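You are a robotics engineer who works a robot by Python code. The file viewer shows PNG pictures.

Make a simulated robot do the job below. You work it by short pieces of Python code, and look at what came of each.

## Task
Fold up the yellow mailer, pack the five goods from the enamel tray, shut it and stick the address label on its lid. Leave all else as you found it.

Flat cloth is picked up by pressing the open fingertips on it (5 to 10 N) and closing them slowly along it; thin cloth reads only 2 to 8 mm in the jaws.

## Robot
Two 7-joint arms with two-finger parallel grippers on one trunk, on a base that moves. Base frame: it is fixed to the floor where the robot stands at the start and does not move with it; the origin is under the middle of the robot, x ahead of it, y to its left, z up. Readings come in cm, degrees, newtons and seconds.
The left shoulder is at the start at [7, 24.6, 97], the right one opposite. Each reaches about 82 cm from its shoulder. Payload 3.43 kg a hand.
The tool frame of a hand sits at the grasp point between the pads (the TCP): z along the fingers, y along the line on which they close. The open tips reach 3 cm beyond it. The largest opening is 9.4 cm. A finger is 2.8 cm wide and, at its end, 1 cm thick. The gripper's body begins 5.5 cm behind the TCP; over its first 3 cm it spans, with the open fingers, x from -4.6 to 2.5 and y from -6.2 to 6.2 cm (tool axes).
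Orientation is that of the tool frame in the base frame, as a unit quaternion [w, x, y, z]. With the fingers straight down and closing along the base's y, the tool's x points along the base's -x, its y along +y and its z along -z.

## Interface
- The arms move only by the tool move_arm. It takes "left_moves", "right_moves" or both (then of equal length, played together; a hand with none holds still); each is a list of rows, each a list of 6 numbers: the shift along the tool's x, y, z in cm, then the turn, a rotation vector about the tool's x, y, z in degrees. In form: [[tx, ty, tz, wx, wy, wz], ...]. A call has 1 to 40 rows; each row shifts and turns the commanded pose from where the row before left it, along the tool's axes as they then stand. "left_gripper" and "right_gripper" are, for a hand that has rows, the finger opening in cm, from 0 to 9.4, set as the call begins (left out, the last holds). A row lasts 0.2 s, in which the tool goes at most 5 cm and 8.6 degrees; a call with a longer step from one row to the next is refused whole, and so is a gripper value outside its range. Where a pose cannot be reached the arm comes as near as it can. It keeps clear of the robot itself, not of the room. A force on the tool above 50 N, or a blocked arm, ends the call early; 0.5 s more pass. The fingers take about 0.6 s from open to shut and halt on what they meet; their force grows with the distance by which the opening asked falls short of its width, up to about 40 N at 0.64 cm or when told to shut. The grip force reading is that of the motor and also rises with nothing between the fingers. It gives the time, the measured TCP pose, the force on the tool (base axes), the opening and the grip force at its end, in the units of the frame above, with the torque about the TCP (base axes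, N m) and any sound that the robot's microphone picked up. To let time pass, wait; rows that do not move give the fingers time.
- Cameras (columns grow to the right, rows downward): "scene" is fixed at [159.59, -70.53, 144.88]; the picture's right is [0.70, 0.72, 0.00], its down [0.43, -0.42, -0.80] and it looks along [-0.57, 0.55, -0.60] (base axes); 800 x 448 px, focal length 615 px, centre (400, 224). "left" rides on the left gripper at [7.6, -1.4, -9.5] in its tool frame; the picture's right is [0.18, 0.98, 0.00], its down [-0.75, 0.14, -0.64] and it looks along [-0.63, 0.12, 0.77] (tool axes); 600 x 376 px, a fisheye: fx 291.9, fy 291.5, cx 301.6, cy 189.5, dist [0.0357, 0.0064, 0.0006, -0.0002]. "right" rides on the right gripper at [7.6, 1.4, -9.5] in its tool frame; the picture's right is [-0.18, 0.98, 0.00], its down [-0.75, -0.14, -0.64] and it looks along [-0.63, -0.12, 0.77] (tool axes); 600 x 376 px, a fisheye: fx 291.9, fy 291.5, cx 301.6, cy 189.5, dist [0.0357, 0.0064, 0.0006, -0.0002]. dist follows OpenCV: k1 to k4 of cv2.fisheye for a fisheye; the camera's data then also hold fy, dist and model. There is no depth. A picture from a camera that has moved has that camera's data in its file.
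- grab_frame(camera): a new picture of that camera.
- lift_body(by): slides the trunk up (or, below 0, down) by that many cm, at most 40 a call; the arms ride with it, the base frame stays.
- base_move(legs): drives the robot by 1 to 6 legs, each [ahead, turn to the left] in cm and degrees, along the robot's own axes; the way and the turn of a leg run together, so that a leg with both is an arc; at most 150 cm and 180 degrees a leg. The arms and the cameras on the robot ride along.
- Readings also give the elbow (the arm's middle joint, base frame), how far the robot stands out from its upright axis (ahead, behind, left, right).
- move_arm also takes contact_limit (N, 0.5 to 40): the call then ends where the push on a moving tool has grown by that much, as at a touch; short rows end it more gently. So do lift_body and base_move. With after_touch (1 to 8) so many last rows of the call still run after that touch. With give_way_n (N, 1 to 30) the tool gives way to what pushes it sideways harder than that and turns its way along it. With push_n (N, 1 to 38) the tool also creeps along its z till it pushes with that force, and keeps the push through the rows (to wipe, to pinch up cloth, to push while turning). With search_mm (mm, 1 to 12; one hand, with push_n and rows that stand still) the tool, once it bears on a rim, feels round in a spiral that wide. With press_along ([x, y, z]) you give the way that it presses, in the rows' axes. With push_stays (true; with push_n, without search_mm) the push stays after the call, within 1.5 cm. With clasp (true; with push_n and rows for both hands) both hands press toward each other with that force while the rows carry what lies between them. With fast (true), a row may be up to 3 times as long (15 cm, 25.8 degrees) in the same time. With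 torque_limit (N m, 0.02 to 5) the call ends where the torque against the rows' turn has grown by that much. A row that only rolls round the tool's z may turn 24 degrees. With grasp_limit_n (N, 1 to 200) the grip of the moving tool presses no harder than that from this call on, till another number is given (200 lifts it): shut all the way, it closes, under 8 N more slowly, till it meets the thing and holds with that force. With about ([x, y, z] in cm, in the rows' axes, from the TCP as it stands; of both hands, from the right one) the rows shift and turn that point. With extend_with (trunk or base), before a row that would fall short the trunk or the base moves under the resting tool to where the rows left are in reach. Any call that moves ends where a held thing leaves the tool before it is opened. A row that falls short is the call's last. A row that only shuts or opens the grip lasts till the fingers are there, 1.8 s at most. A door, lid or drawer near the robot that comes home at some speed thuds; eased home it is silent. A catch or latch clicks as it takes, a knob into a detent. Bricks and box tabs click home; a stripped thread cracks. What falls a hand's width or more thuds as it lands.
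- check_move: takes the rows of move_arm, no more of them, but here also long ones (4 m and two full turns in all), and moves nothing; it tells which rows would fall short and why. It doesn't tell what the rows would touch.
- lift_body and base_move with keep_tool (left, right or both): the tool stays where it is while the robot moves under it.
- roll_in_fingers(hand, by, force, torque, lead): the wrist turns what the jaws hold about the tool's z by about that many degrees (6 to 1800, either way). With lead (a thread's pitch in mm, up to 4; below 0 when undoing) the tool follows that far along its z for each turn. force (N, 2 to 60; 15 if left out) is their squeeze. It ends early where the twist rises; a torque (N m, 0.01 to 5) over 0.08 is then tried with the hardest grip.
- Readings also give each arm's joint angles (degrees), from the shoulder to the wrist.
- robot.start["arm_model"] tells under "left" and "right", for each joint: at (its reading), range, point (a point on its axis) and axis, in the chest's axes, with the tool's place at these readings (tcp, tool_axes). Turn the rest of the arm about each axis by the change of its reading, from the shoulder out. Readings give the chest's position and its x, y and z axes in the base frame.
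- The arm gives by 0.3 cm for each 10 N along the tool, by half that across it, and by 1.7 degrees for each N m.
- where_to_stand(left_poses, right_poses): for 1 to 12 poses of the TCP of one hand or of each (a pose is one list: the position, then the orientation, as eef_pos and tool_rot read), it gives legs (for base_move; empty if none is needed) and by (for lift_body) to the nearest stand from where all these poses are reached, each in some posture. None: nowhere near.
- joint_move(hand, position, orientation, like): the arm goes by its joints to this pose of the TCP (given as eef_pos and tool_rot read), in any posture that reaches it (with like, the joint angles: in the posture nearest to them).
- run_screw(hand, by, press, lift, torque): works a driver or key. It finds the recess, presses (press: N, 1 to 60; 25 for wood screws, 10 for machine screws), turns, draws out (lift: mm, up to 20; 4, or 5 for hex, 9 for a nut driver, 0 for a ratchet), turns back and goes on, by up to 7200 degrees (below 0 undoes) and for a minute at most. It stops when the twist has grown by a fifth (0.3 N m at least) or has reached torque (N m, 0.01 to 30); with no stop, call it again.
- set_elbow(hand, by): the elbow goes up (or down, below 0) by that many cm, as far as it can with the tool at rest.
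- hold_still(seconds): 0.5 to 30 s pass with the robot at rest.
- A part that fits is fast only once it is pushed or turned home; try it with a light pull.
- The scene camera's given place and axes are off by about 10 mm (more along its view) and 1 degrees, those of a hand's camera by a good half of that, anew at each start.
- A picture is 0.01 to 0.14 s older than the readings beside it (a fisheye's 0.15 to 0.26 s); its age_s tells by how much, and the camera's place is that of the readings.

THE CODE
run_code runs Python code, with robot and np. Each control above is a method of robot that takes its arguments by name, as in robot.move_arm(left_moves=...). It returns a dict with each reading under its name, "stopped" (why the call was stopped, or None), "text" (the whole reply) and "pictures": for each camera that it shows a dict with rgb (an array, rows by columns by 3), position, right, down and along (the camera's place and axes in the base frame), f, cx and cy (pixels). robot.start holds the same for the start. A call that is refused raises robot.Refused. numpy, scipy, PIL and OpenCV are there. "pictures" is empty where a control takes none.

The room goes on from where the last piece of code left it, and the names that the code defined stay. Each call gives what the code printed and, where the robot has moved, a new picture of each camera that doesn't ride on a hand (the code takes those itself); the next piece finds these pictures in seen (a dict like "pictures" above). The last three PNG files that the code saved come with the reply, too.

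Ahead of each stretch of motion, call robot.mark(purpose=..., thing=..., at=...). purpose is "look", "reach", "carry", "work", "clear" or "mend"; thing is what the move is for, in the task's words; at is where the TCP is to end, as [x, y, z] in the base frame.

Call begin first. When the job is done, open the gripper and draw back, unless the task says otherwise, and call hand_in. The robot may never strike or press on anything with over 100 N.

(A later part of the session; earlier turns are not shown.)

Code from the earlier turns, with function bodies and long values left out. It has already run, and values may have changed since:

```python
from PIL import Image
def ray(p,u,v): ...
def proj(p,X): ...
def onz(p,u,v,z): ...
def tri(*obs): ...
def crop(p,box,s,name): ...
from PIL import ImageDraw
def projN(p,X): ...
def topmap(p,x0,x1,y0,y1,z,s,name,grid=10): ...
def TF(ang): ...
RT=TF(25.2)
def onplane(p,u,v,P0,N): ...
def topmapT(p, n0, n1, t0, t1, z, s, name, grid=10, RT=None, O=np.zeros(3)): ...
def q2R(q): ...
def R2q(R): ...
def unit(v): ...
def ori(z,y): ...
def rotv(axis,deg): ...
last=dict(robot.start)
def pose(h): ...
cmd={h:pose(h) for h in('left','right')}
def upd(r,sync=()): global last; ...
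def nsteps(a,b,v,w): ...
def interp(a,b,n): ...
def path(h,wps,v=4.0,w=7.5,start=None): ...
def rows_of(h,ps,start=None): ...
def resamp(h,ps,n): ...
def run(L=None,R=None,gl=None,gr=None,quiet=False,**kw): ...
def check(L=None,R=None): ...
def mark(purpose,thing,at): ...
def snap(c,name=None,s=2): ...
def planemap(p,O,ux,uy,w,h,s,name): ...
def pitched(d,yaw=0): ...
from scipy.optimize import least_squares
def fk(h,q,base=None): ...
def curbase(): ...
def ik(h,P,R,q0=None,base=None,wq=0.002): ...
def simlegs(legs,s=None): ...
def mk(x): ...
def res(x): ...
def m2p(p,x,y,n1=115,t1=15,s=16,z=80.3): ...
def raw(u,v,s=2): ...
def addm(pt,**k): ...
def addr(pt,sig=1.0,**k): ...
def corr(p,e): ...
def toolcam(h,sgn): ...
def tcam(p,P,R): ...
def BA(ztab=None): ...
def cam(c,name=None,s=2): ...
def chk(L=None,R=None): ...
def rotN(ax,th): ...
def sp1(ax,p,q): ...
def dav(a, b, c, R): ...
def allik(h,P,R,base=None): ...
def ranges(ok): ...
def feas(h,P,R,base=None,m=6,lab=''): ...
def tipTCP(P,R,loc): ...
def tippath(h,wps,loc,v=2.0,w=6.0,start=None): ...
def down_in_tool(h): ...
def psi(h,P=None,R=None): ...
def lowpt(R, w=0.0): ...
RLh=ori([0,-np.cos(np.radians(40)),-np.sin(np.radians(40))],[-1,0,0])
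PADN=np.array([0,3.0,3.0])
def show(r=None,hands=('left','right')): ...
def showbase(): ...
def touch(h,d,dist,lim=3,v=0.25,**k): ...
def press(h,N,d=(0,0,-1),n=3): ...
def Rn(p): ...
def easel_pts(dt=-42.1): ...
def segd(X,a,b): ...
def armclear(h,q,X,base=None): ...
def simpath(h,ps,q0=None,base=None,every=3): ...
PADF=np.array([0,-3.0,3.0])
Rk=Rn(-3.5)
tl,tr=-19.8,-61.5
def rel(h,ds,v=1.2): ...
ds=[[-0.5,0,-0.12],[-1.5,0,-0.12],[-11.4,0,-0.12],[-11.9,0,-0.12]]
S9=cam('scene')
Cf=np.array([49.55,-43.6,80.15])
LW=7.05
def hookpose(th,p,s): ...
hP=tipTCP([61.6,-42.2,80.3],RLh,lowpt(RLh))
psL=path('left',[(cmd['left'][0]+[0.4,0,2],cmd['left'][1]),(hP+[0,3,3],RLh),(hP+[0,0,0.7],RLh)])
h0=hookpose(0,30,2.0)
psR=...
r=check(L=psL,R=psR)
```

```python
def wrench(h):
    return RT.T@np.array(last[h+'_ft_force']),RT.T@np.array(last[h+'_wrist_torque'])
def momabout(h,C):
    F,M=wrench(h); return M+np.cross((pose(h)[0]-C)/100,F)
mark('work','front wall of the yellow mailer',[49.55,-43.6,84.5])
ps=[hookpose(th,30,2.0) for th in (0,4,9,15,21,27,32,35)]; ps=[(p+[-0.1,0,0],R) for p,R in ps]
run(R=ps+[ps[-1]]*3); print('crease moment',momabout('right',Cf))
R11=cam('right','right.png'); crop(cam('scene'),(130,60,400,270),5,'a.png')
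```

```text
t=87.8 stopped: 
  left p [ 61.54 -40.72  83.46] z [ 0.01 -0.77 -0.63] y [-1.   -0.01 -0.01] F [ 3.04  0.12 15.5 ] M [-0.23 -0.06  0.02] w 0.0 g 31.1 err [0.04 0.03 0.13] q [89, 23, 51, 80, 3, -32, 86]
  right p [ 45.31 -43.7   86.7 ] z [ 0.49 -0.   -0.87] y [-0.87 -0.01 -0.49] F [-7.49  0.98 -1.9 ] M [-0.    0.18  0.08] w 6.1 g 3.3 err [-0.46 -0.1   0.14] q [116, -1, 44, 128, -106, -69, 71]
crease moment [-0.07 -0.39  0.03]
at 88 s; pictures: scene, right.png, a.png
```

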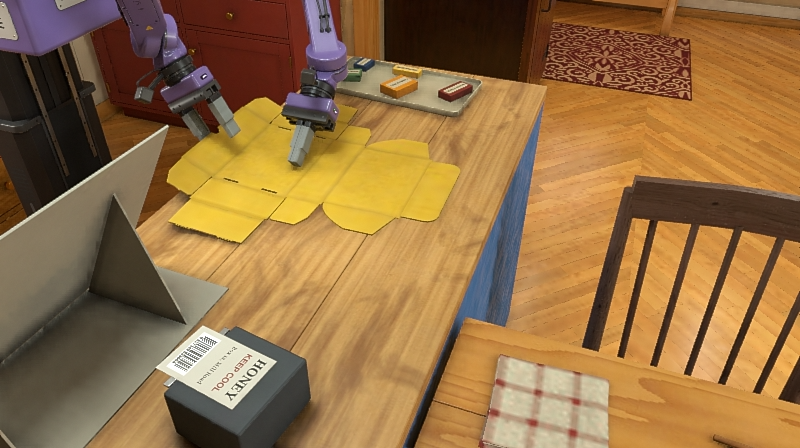

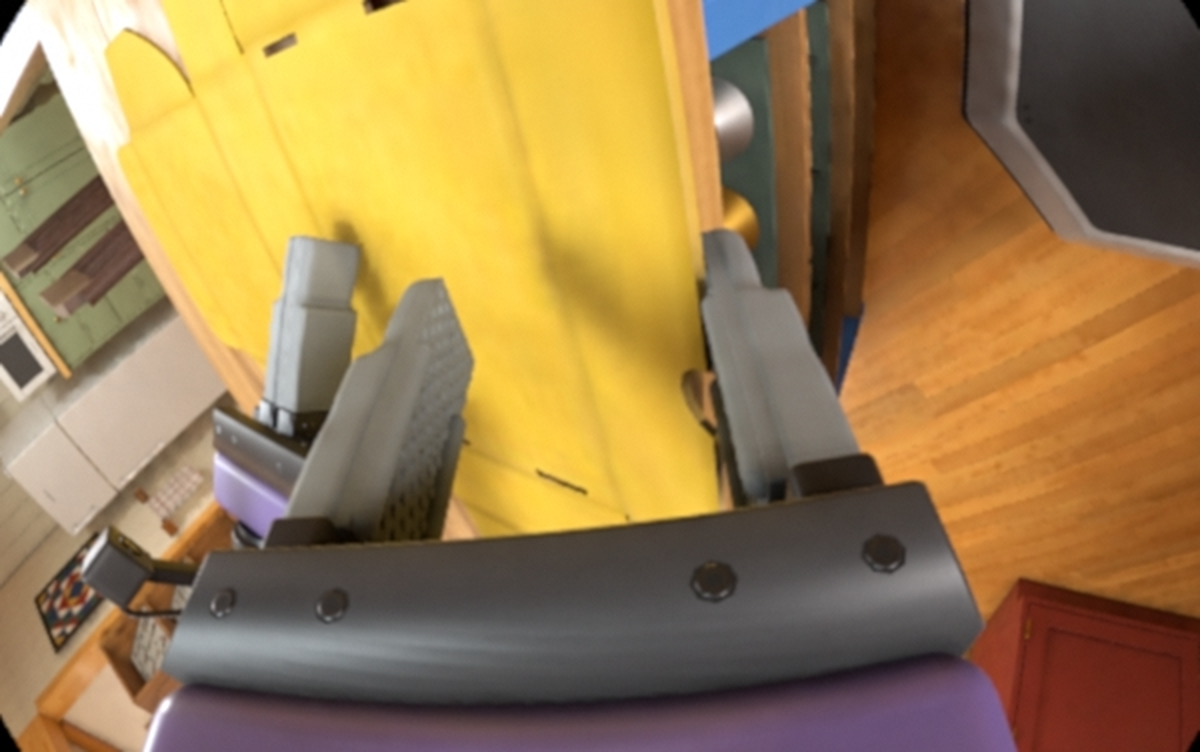

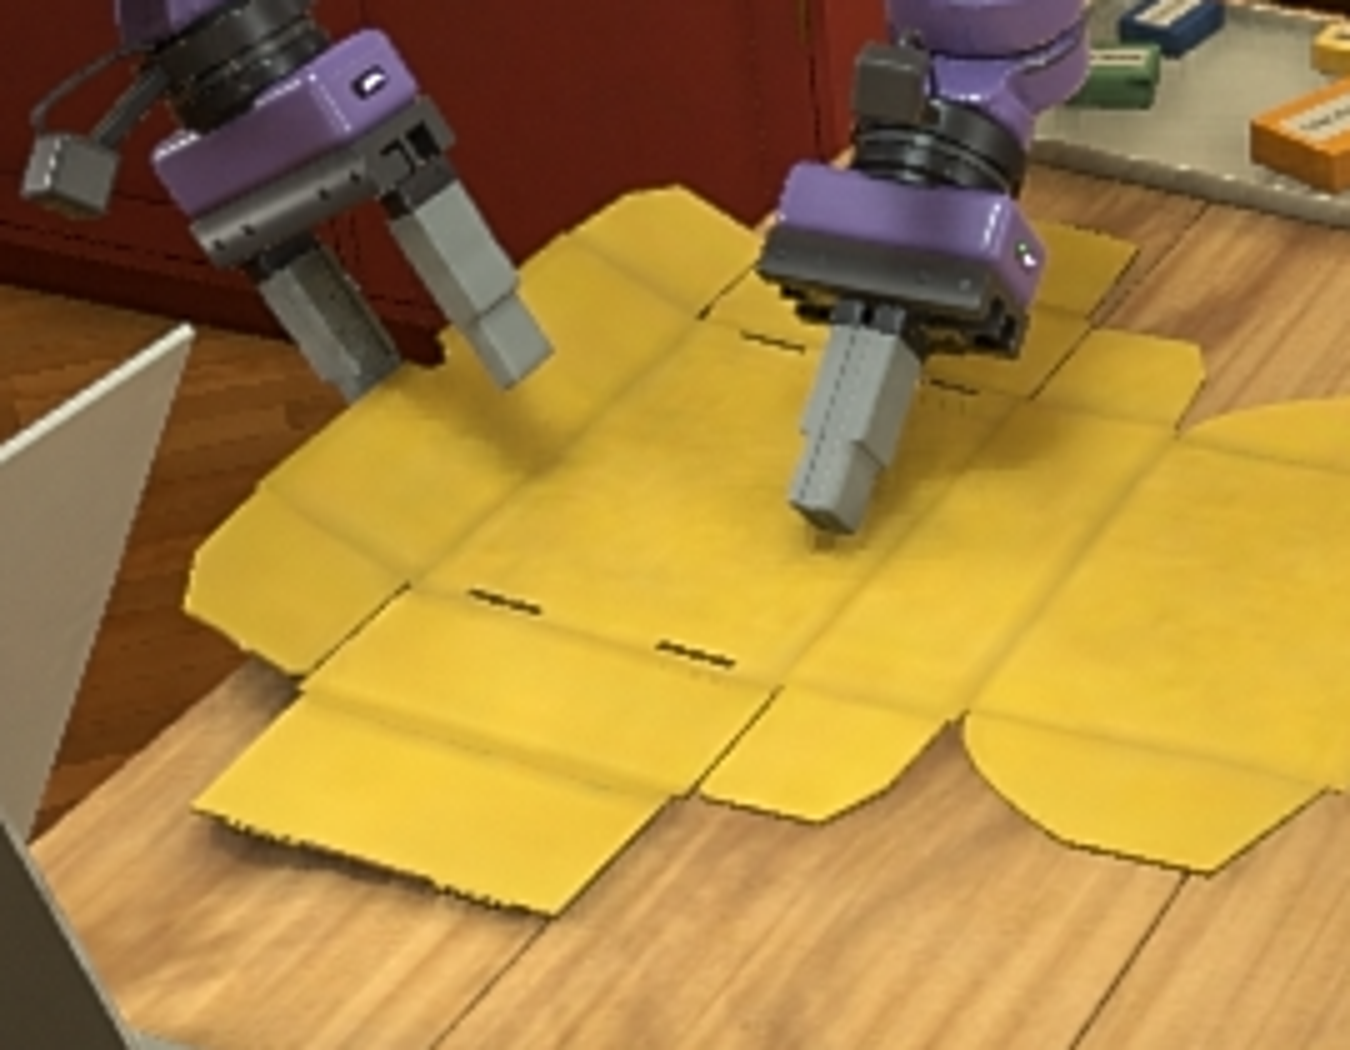

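```python
seq=[(40,30,2.0),(45,27,2.4),(50,22,2.9),(55,16,3.5),(59,10,4.2),(62,5,4.8),(64.5,0,5.2)]
ps=[hookpose(*a) for a in seq]
run(R=ps+[ps[-1]]*2); print('crease moment',momabout('right',Cf))
R11=cam('right','right.png'); crop(cam('scene'),(130,60,400,270),5,'a.png')
```

```text
t=89.9 stopped: 
  left p [ 61.46 -40.81  83.29] z [ 0.   -0.77 -0.64] y [-1. -0. -0.] F [ 0.45 -0.21 13.7 ] M [-0.21 -0.01  0.01] w 0.0 g 31.4 err [-0.04 -0.07 -0.04] q [88, 23, 50, 80, 3, -32, 86]
  right p [ 49.32 -43.44  84.47] z [-0. -0. -1.] y [-1. -0.  0.] F [-6.84 -0.21  1.2 ] M [0.02 0.1  0.08] w 6.09 g 3.7 err [-0.2   0.16  0.16] q [107, 11, 47, 108, -68, -56, 14]
crease moment [ 0.03 -0.19  0.09]
at 90 s; pictures: scene, right.png, a.png
```

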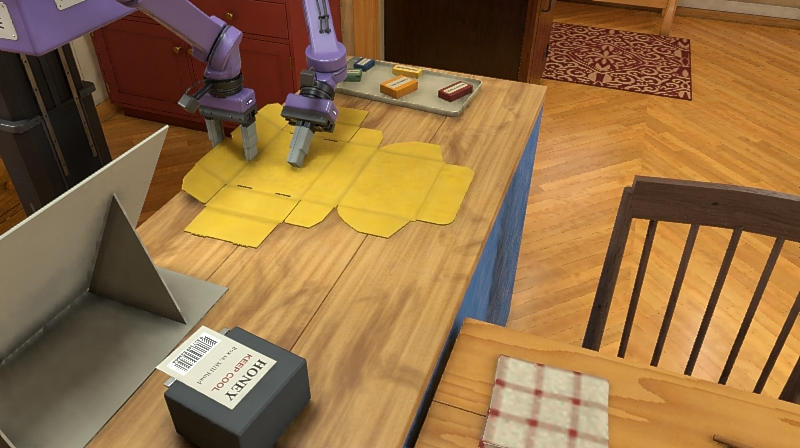

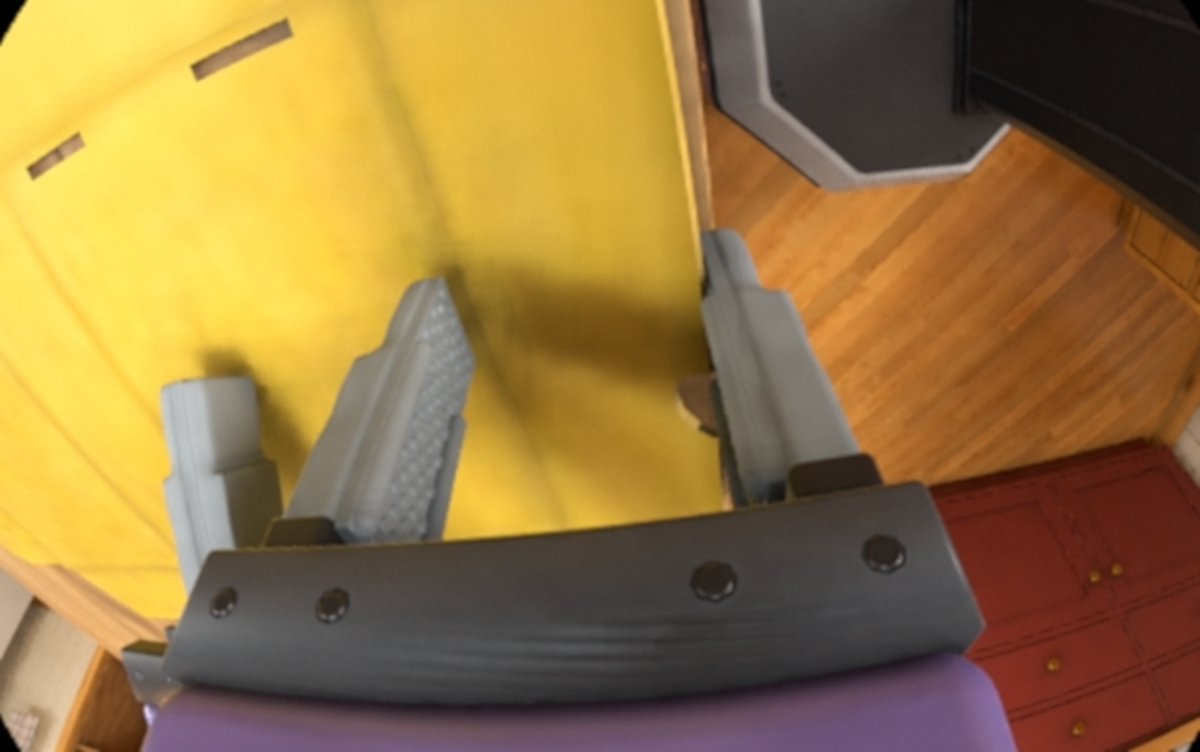

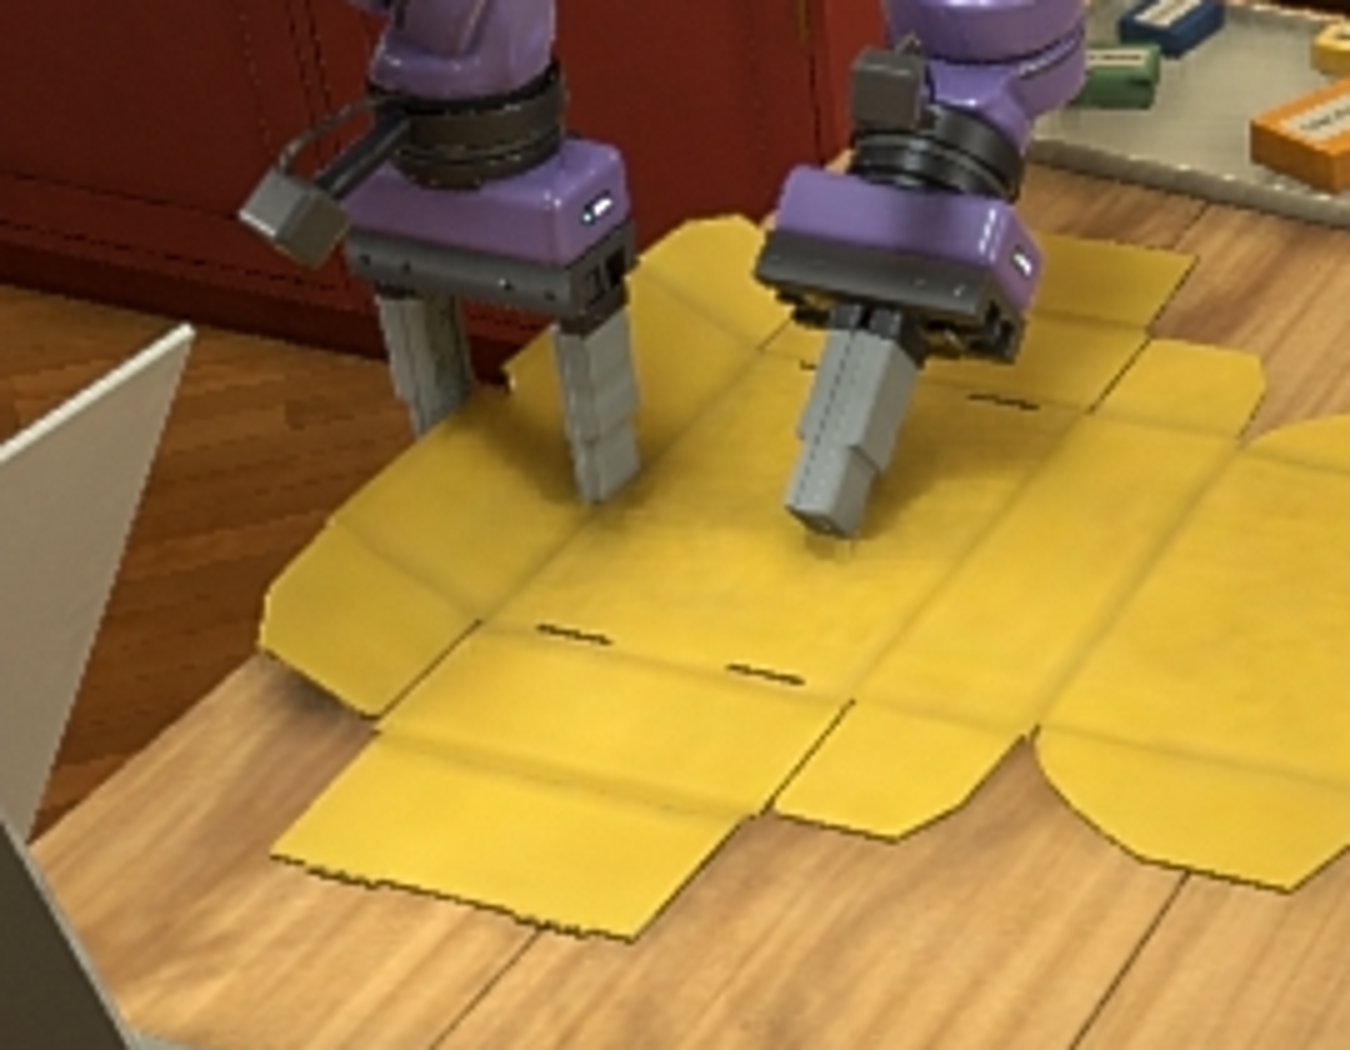

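```python
D2=7.23; HW=7.0; VS=11.3; VE=11.0; VL=10.25; LL=14.3
def Tr(p,R=np.eye(3)): T=np.eye(4); T[:3,:3]=R; T[:3,3]=p; return T
def Rx_(a): return rotv([1,0,0],a)
def Ry_(a): return rotv([0,1,0],a)
def Rz_(a): return rotv([0,0,1],a)
M=dict(n=59.7,t=-40.7,z=80.2,yaw=0.,pit=0.,rol=0.,F=27.,B=0.,lid=0.,tuck=0.,wL=0.,wR=0.,eFL=0.,eFR=0.,eBL=0.,eBR=0.,sL=0.,sR=0.,pL=0.,pR=0.,iL=0.,iR=0.)
def model(m):
    # each panel: frame with x outward from its hinge, z the inner face's normal
    T0=Tr([m['n'],m['t'],m['z']],Rz_(m['yaw'])@Ry_(-m['pit'])@Rx_(m['rol']))
    def hinge(T,p,yaw,a): return T@Tr([p[0],p[1],0],Rz_(yaw)@Ry_(-a))
    P={'base':(T0,[(-D2,-VS),(D2,-VS),(D2,VS),(-D2,VS)])}
    TFw=hinge(T0,(-D2,0),180,m['F']); P['F']=(TFw,[(0,-VE),(6.95,-VE),(6.95,-1),(6.0,0),(6.95,1),(6.95,VE),(0,VE)])
    TB=hinge(T0,(D2,0),0,m['B']); P['B']=(TB,[(0,-VE),(HW,-VE),(HW,VE),(0,VE)])
    ear=[(0,.45),(6.7,.5),(7.05,.85),(7.05,5.25),(4.5,6.55),(0,6.85)]
    for k,T,s in(('eFL',TFw,-1),('eFR',TFw,1),('eBL',TB,1),('eBR',TB,-1)):
        P[k]=(hinge(T,(0,s*VE),s*90,m[k]),[(x,-s*y) for x,y in ear])
    TL=hinge(TB,(HW,0),0,m['lid']); P['lid']=(TL,[(0,-VL),(LL,-VL),(LL,VL),(0,VL)])
    P['tuck']=(hinge(TL,(LL,0),0,m['tuck']),[(0,-9.8),(5.2,-9.65),(6.1,-9.1),(6.45,-8.2),(6.45,8.2),(6.1,9.1),(5.2,9.65),(0,9.8)])
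    wing=[(0,.2),(1.3,.55),(2.7,1.6),(4.3,3.6),(6.05,6.4),(6.05,11.6),(0,13.7)]
    for k,s in(('wL',1),('wR',-1)): P[k]=(hinge(TL,(0,s*VL),s*90,m[k]),[(x,-s*y) for x,y in wing])
    for k,s in(('L',1),('R',-1)):
        Ts=hinge(T0,(0,s*VS),s*90,m['s'+k]); P['s'+k]=(Ts,[(0,-7.5),(7.05,-7.5),(7.05,7.5),(0,7.5)])
        Tp=hinge(Ts,(7.05,0),0,m['p'+k]); P['p'+k]=(Tp,[(0,-7.1),(.65,-7.1),(.65,7.1),(0,7.1)])
        P['i'+k]=(hinge(Tp,(.65,0),0,m['i'+k]),[(0,-7.1),(6.65,-6.85),(6.65,6.85),(0,7.1)])
    return P
def mpt(m,k,x,y,z=0): return (model(m)[k][0]@[x,y,z,1])[:3]
def wire(m):
    out=[]
    for k,(T,poly) in model(m).items():
        X=np.array([(T@[x,y,0,1])[:3] for x,y in poly]); out.append((k,X))
    T0=model(m)['base'][0]
    for su in(1,-1):
        for sv in(1,-1): out.append(('slot',np.array([(T0@[su*a,sv*b,0,1])[:3] for a,b in((2.4,10.55),(5.35,10.55),(5.35,10.95),(2.4,10.95))])))
    return out
def overlay(p,m,box=None,s=2,name='a.png',extra=()):
    box=box or (0,0,p['rgb'].shape[1],p['rgb'].shape[0])
    im=Image.fromarray(p['rgb']).crop(box); im=im.resize((im.width*s,im.height*s),Image.BICUBIC); d=ImageDraw.Draw(im,'RGBA')
    for k,X in wire(m)+list(extra):
        for a,b in zip(X,np.roll(X,-1,0)):
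            Q=a+(b-a)*np.linspace(0,1,9)[:,None]; 
            if ((Q@RT.T-p['position'])@p['along']).min()<-2: continue
            u,v=projN(p,Q@RT.T)
            if np.isnan(u).any(): continue
            d.line(list(zip((u+.5-box[0])*s,(v+.5-box[1])*s)),fill=(255,0,0,170) if k!='x' else (0,90,255,200),width=1)
    im.save(name)
def fit(m,keys,obs):
    # obs: (picture,(u,v),panel,x,y)
    def f(x):
        mm=dict(m); mm.update(zip(keys,x)); Pm=model(mm)
        return np.r_[np.concatenate([proj(p,RT@(Pm[k][0]@[a,b,0,1])[:3])-uv for p,uv,k,a,b in obs]),0.003*(x-[m[k] for k in keys])]
    s=least_squares(f,[m[k] for k in keys]); mm=dict(m); mm.update(zip(keys,map(float,s.x)))
    print({k:round(mm[k],2) for k in keys},'res',np.round(s.fun[:-len(keys)],1)); return mm
def cp(u,v,box,s): return np.array([box[0]+(u+.5)/s-.5,box[1]+(v+.5)/s-.5])
S=cam('scene'); bx=(130,60,400,270)
M=fit(M,['n','t','yaw','F'],[(S,cp(270,855,bx,5),'iR',6.65,-6.85),(S,cp(632,939,bx,5),'iR',6.65,6.85),(S,cp(1196,256,bx,5),'iL',6.65,-6.85),(S,cp(1292,889,bx,5),'wR',6.05,11.6),(S,cp(262,646,bx,5),'eFR',7.05,-5.25),(S,cp(740,215,bx,5),'eFL',7.05,5.25)])
overlay(S,M,(130,60,500,270),4,'a.png'); overlay(R11,M,None,2,'b.png'); overlay(cam('left'),M,None,2,'c.png')
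```

```text
{'n': 59.44, 't': -40.85, 'yaw': 1.45, 'F': 27.23} res [ 0.2 -0.2  1.   0.2  0.5 -0.3 -0.8  0.4 -0.6 -0.  -0.4 -0.3]
at 90 s; pictures: a.png, b.png, c.png
```

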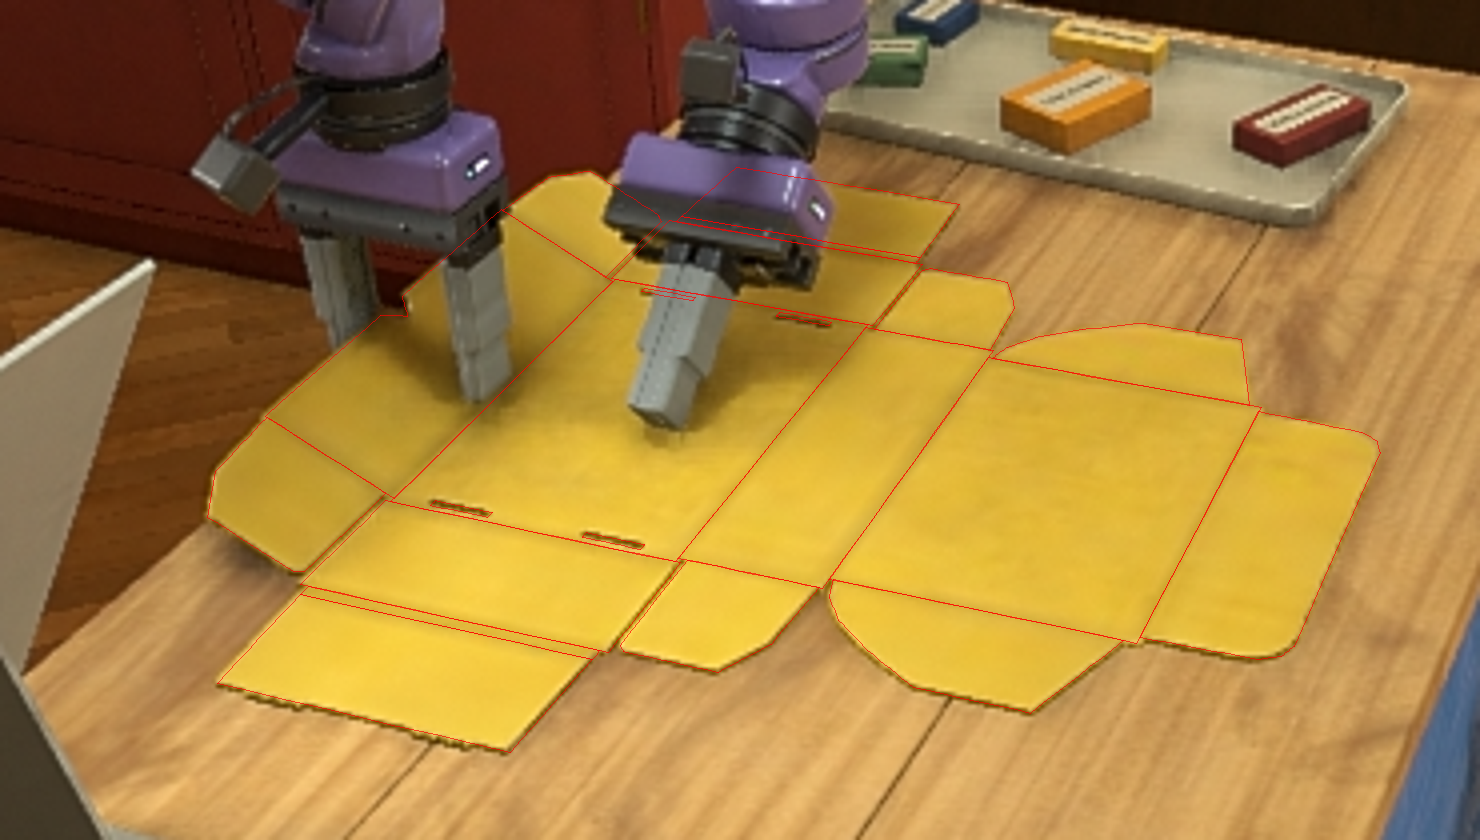

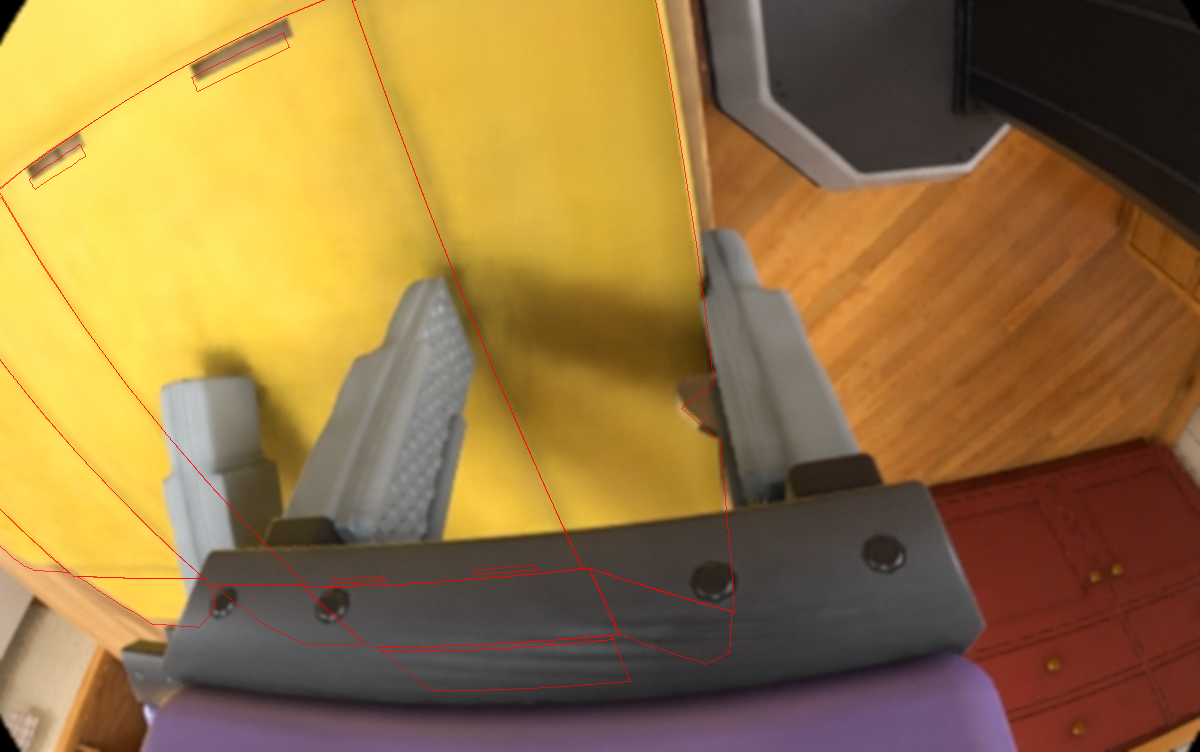

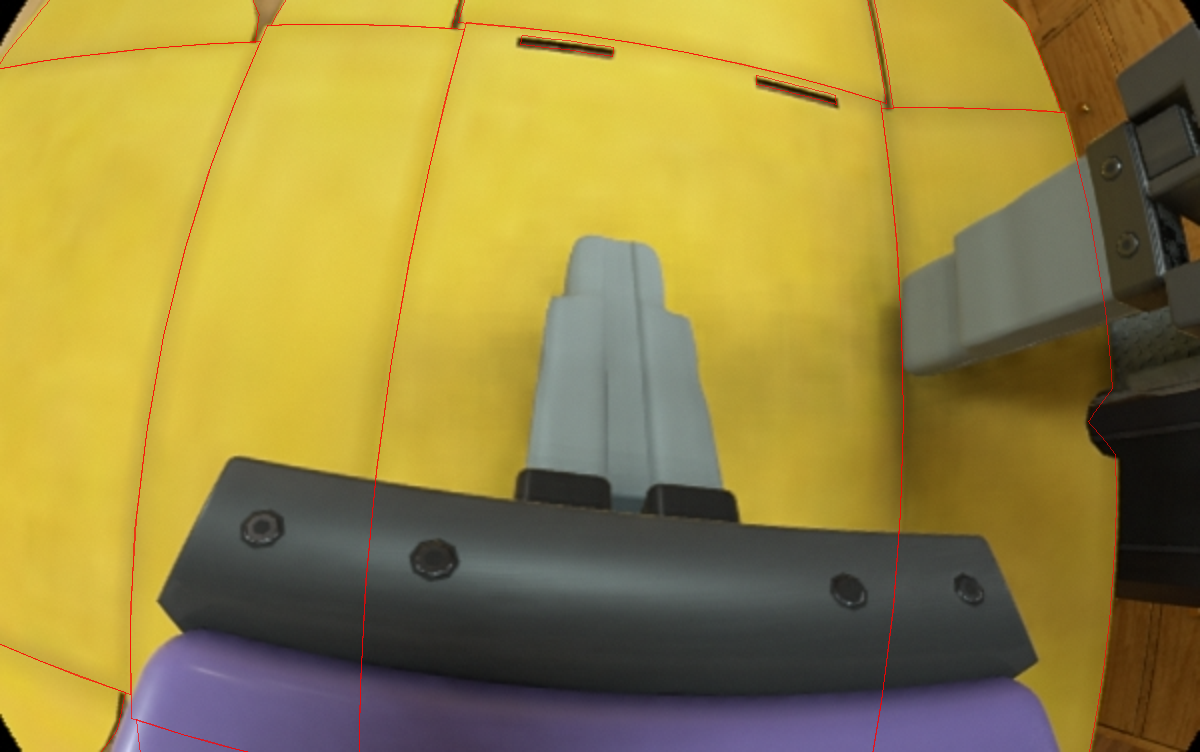

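```python
press('left',30,n=4)
Cf=mpt(M,'F',0,2.75); Cf[0]+=0.1; Cf[2]=80.15; print(Cf)
def Rn(p,yaw=0): return Rz_(yaw)@ori([np.sin(np.radians(p)),0,-np.cos(np.radians(p))],[-1,0,0])
def hookpose(th,p,s,yaw=1.4):
    Ee=Cf+LW*Rz_(yaw)@np.array([-np.cos(np.radians(th)),0,np.sin(np.radians(th))]); R=Rn(p,yaw)
    return (Ee+R[:,2]*s-R@PADN,R)
seq=[(26,7,1.8),(26,14,1.8),(27,21,1.9),(30,27,2),(35,30,2),(41,30,2.3),(47,27,2.7),(53,21,3.3),(58,14,4),(62,7,4.7),(64.5,0,5.2)]
ps=[hookpose(*a) for a in seq]
run(R=ps+[ps[-1]]*2); print('crease moment',momabout('right',Cf))
R11=cam('right'); M['F']=64.; overlay(R11,M,None,2,'b.png'); overlay(cam('scene'),M,(130,60,500,270),4,'a.png')
```

```text
t=90.9 stopped: 
  left p [ 61.49 -40.82  83.26] z [ 0.   -0.78 -0.63] y [-1.    0.   -0.01] F [-0.77  0.25 30.8 ] M [-0.45  0.03 -0.02] w 0.0 g 30.8 err [0. 0. 0.] q [88, 23, 51, 80, 3, -32, 85]
[ 52.38 -43.78  80.15]
t=93.9 stopped: 
  left p [ 61.38 -40.93  83.27] z [ 0.01 -0.78 -0.63] y [-1.   -0.   -0.01] F [-0.52 -0.64 30.1 ] M [-0.46 -0.03  0.01] w 0.0 g 30.7 err [-0.11 -0.11  0.01] q [88, 23, 51, 80, 4, -32, 85]
  right p [ 51.44 -43.75  84.72] z [-0.01 -0.01 -1.  ] y [-1.   -0.03  0.01] F [-14.09  -1.99   9.8 ] M [-0.1   0.31  0.12] w 6.18 g 7.3 err [-0.91  0.04  0.41] q [108, 10, 46, 103, -63, -56, 5]
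crease moment [-0.   -0.24  0.14]
at 94 s; pictures: scene, b.png, a.png
```

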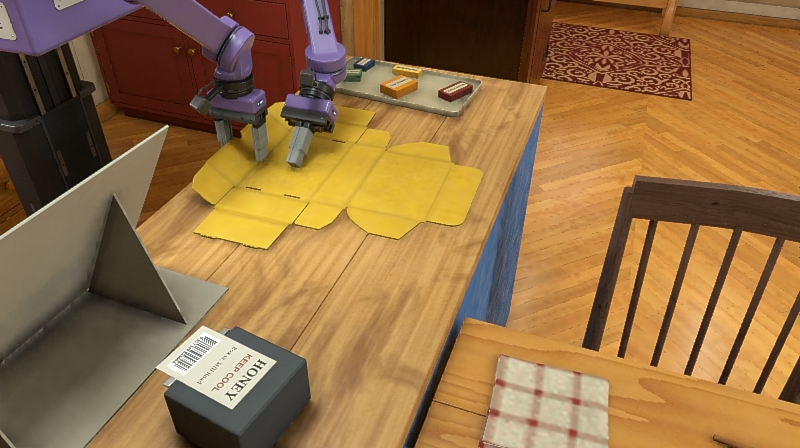

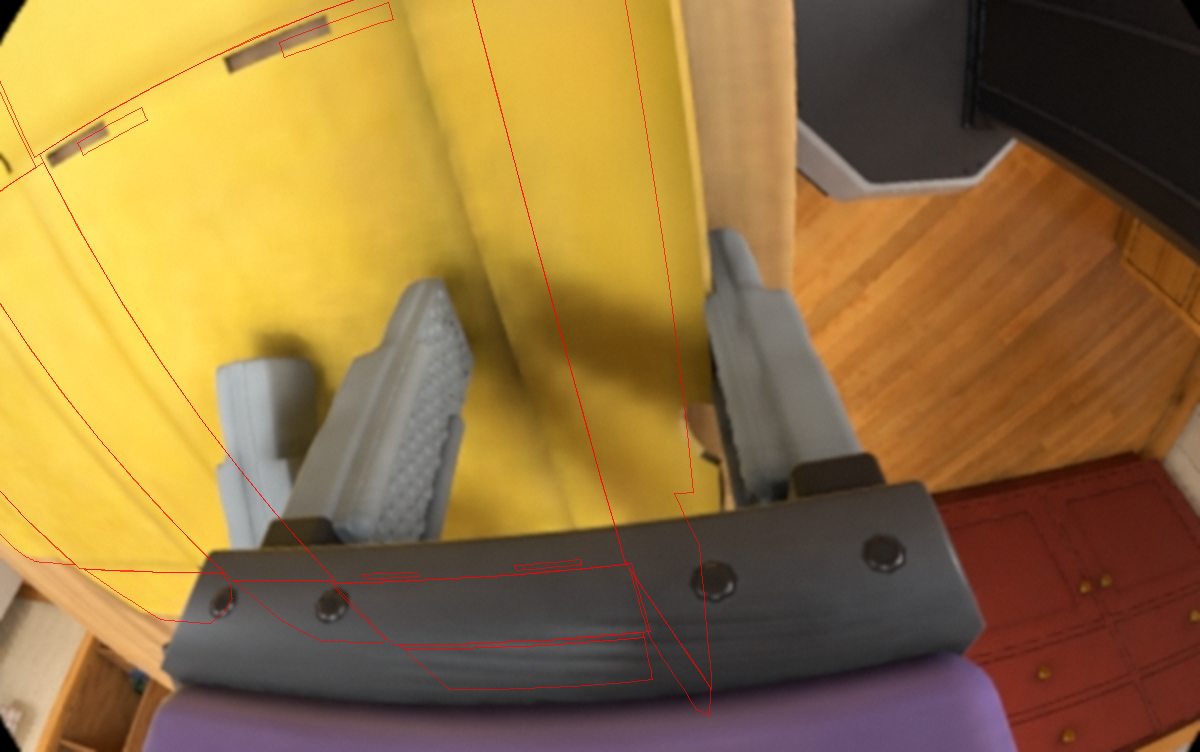

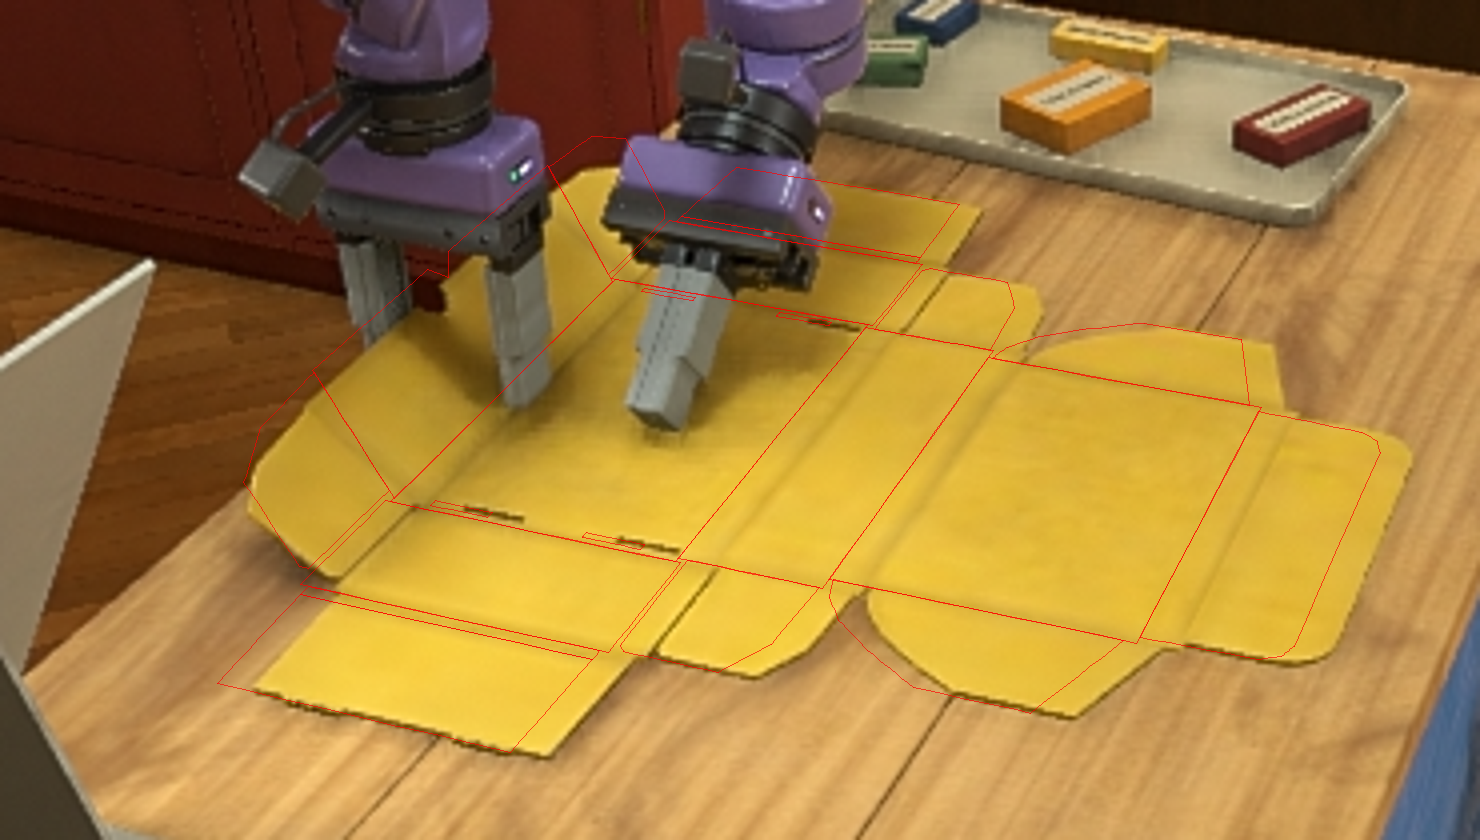

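```python
S=cam('scene'); bx=(130,60,500,270)
M=fit(M,['n','t','yaw','F'],[(S,cp(254,690,bx,4),'iR',6.65,-6.85),(S,cp(552,755,bx,4),'iR',6.65,6.85),(S,cp(983,209,bx,4),'iL',6.65,-6.85),(S,cp(1076,716,bx,4),'wR',6.05,11.6),(S,cp(248,510,bx,4),'eFR',7.05,-5.25),(S,cp(1274,345,bx,4),'wL',6.05,-11.6)])
Cf=mpt(M,'F',0,2.75); Cf[0]+=0.1; Cf[2]=80.15; yw=M['yaw']
P,R=pose('right'); tip=P+R@PADN; s0=Cf[2]+LW*np.sin(np.radians(M['F']))-tip[2]; print(Cf,tip,s0,'pad says',np.degrees(np.arccos((Cf[0]-tip[0])/LW)))
ps=[hookpose(th,0,s0,yw) for th in (M['F']+4,M['F']+9,M['F']+14,60,65,69)]
run(R=ps+[ps[-1]]*2); print('crease moment',momabout('right',Cf))
R11=cam('right'); M['F']=67.; overlay(R11,M,None,2,'b.png'); overlay(cam('scene'),M,(130,60,500,270),4,'a.png')
```

```text
{'n': 61.1, 't': -40.64, 'yaw': 1.76, 'F': 36.73} res [ 0.5  0.   0.   0.8  0.7 -0.7 -0.8  0.2  0.3  0.2 -0.6 -0.8]
[ 54.05 -43.61  80.15] [ 48.42 -43.87  81.74] 2.62631754766295 pad says 36.98122153234479
t=95.6 stopped: 
  left p [ 61.5  -40.87  83.24] z [ 0.01 -0.78 -0.63] y [-1.   -0.   -0.01] F [ 0.21  0.68 28.7 ] M [-0.42  0.01  0.03] w 0.0 g 30.9 err [ 0.01 -0.05 -0.02] q [88, 23, 51, 79, 4, -32, 85]
  right p [ 54.09 -43.73  87.32] z [-0. -0. -1.] y [-1.   -0.04  0.  ] F [-4.76 -3.07  2.7 ] M [-0.04  0.15  0.06] w 6.08 g 2.2 err [-0.44 -0.14  0.21] q [109, 12, 48, 100, -58, -60, 2]
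crease moment [ 0.18 -0.19  0.05]
at 96 s; pictures: scene, b.png, a.png
```

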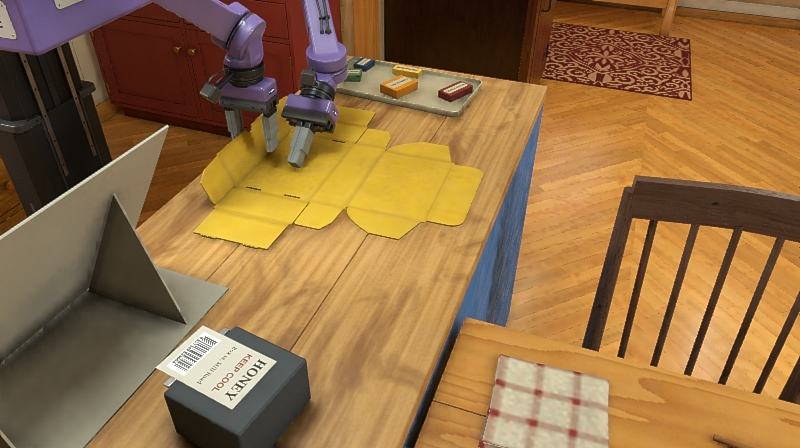

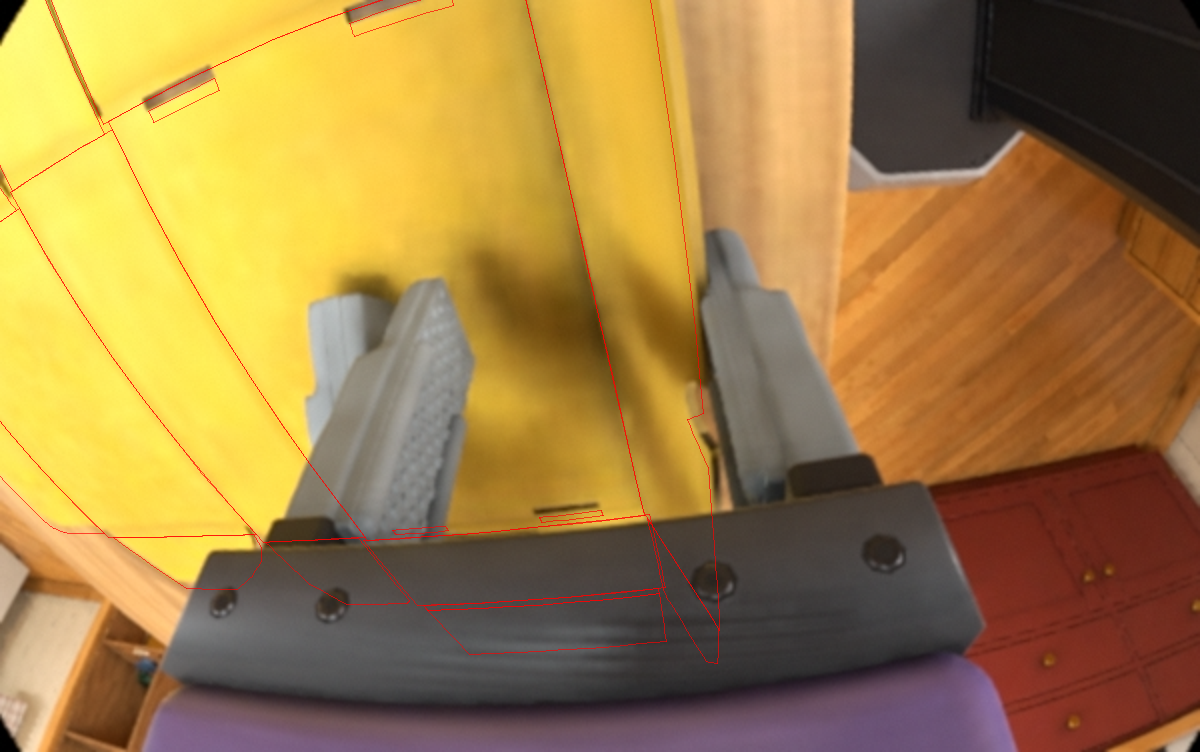

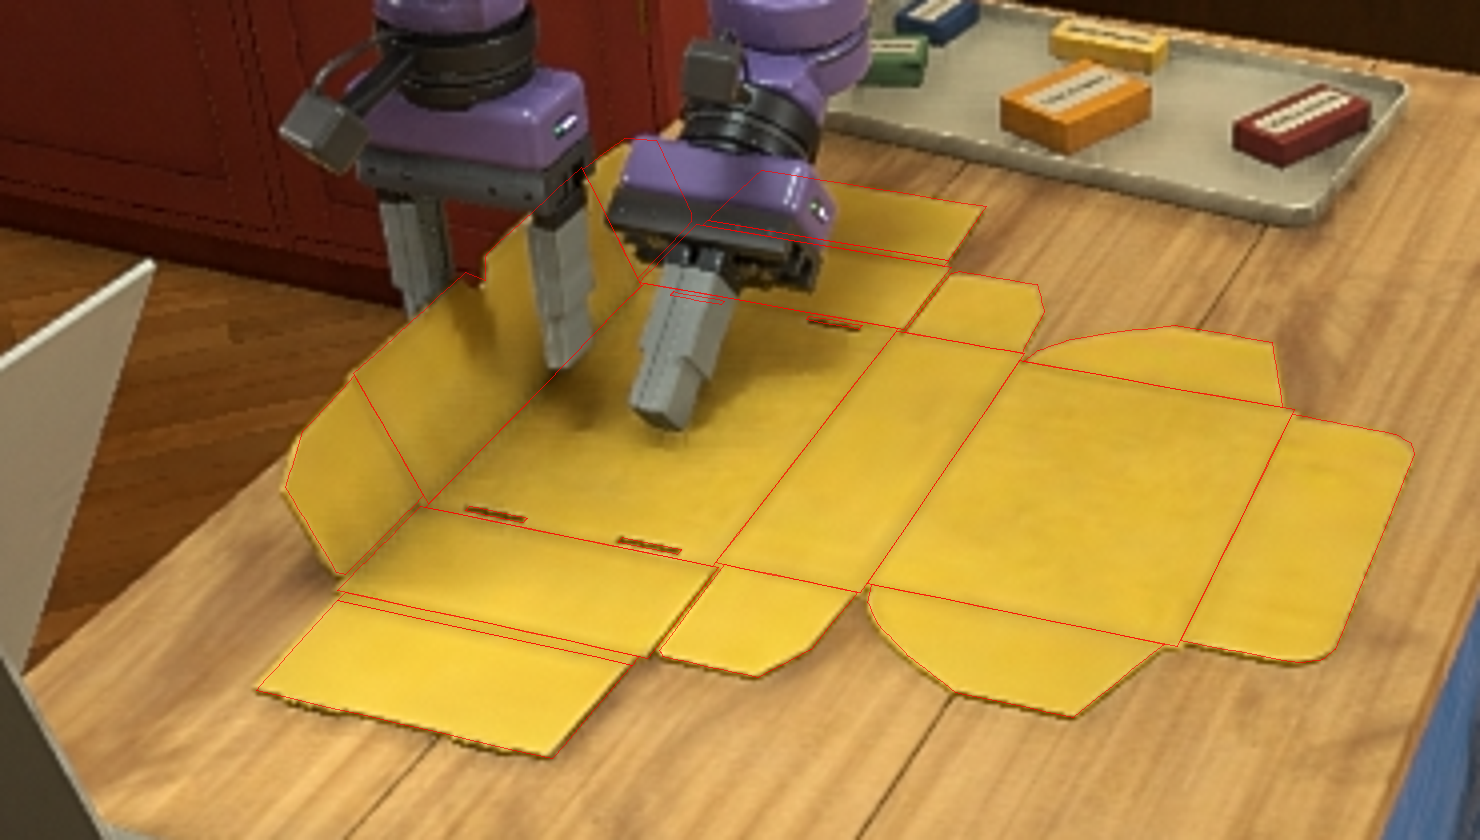

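```python
Rv=Rn(0,yw); c0=np.array([Cf[0]-0.05,-43.9,0])
run(R=[(c0+[0.3,0,87.45],Rv),(c0+[0.3,0,87.6],Rv),(c0+[0.3,0,87.6],Rv)]+[(c0+[0.1,0,z],Rv) for z in (86.8,85.8,84.8,84.3)],gr=1.0); print('crease moment',momabout('right',Cf))
R11=cam('right'); M['F']=88.; overlay(R11,M,None,2,'b.png'); overlay(cam('scene'),M,(130,60,500,270),4,'a.png')
```

```text
t=97.5 stopped: stopped in row 7 (right hand): the force on the tool passed its limit 
  left p [ 61.98 -40.84  83.33] z [ 0.01 -0.78 -0.62] y [-1.   -0.   -0.01] F [-0.28  0.35 12.6 ] M [-0.18  0.04 -0.04] w 0.0 g 31.3 err [ 0.49 -0.02  0.07] q [88, 23, 51, 80, 4, -32, 85]
  right p [ 54.24 -43.9   87.47] z [ 0.01 -0.   -1.  ] y [-1.   -0.03 -0.01] F [-5.14 -3.88 14.3 ] M [-0.08  0.29 -0.02] w 0.99 g 2.3 err [0. 0. 0.] q [110, 12, 48, 102, -58, -60, 2]
crease moment [ 0.16 -0.11 -0.04]
at 98 s; hardest force stop 54 N; pictures: scene, b.png, a.png
```

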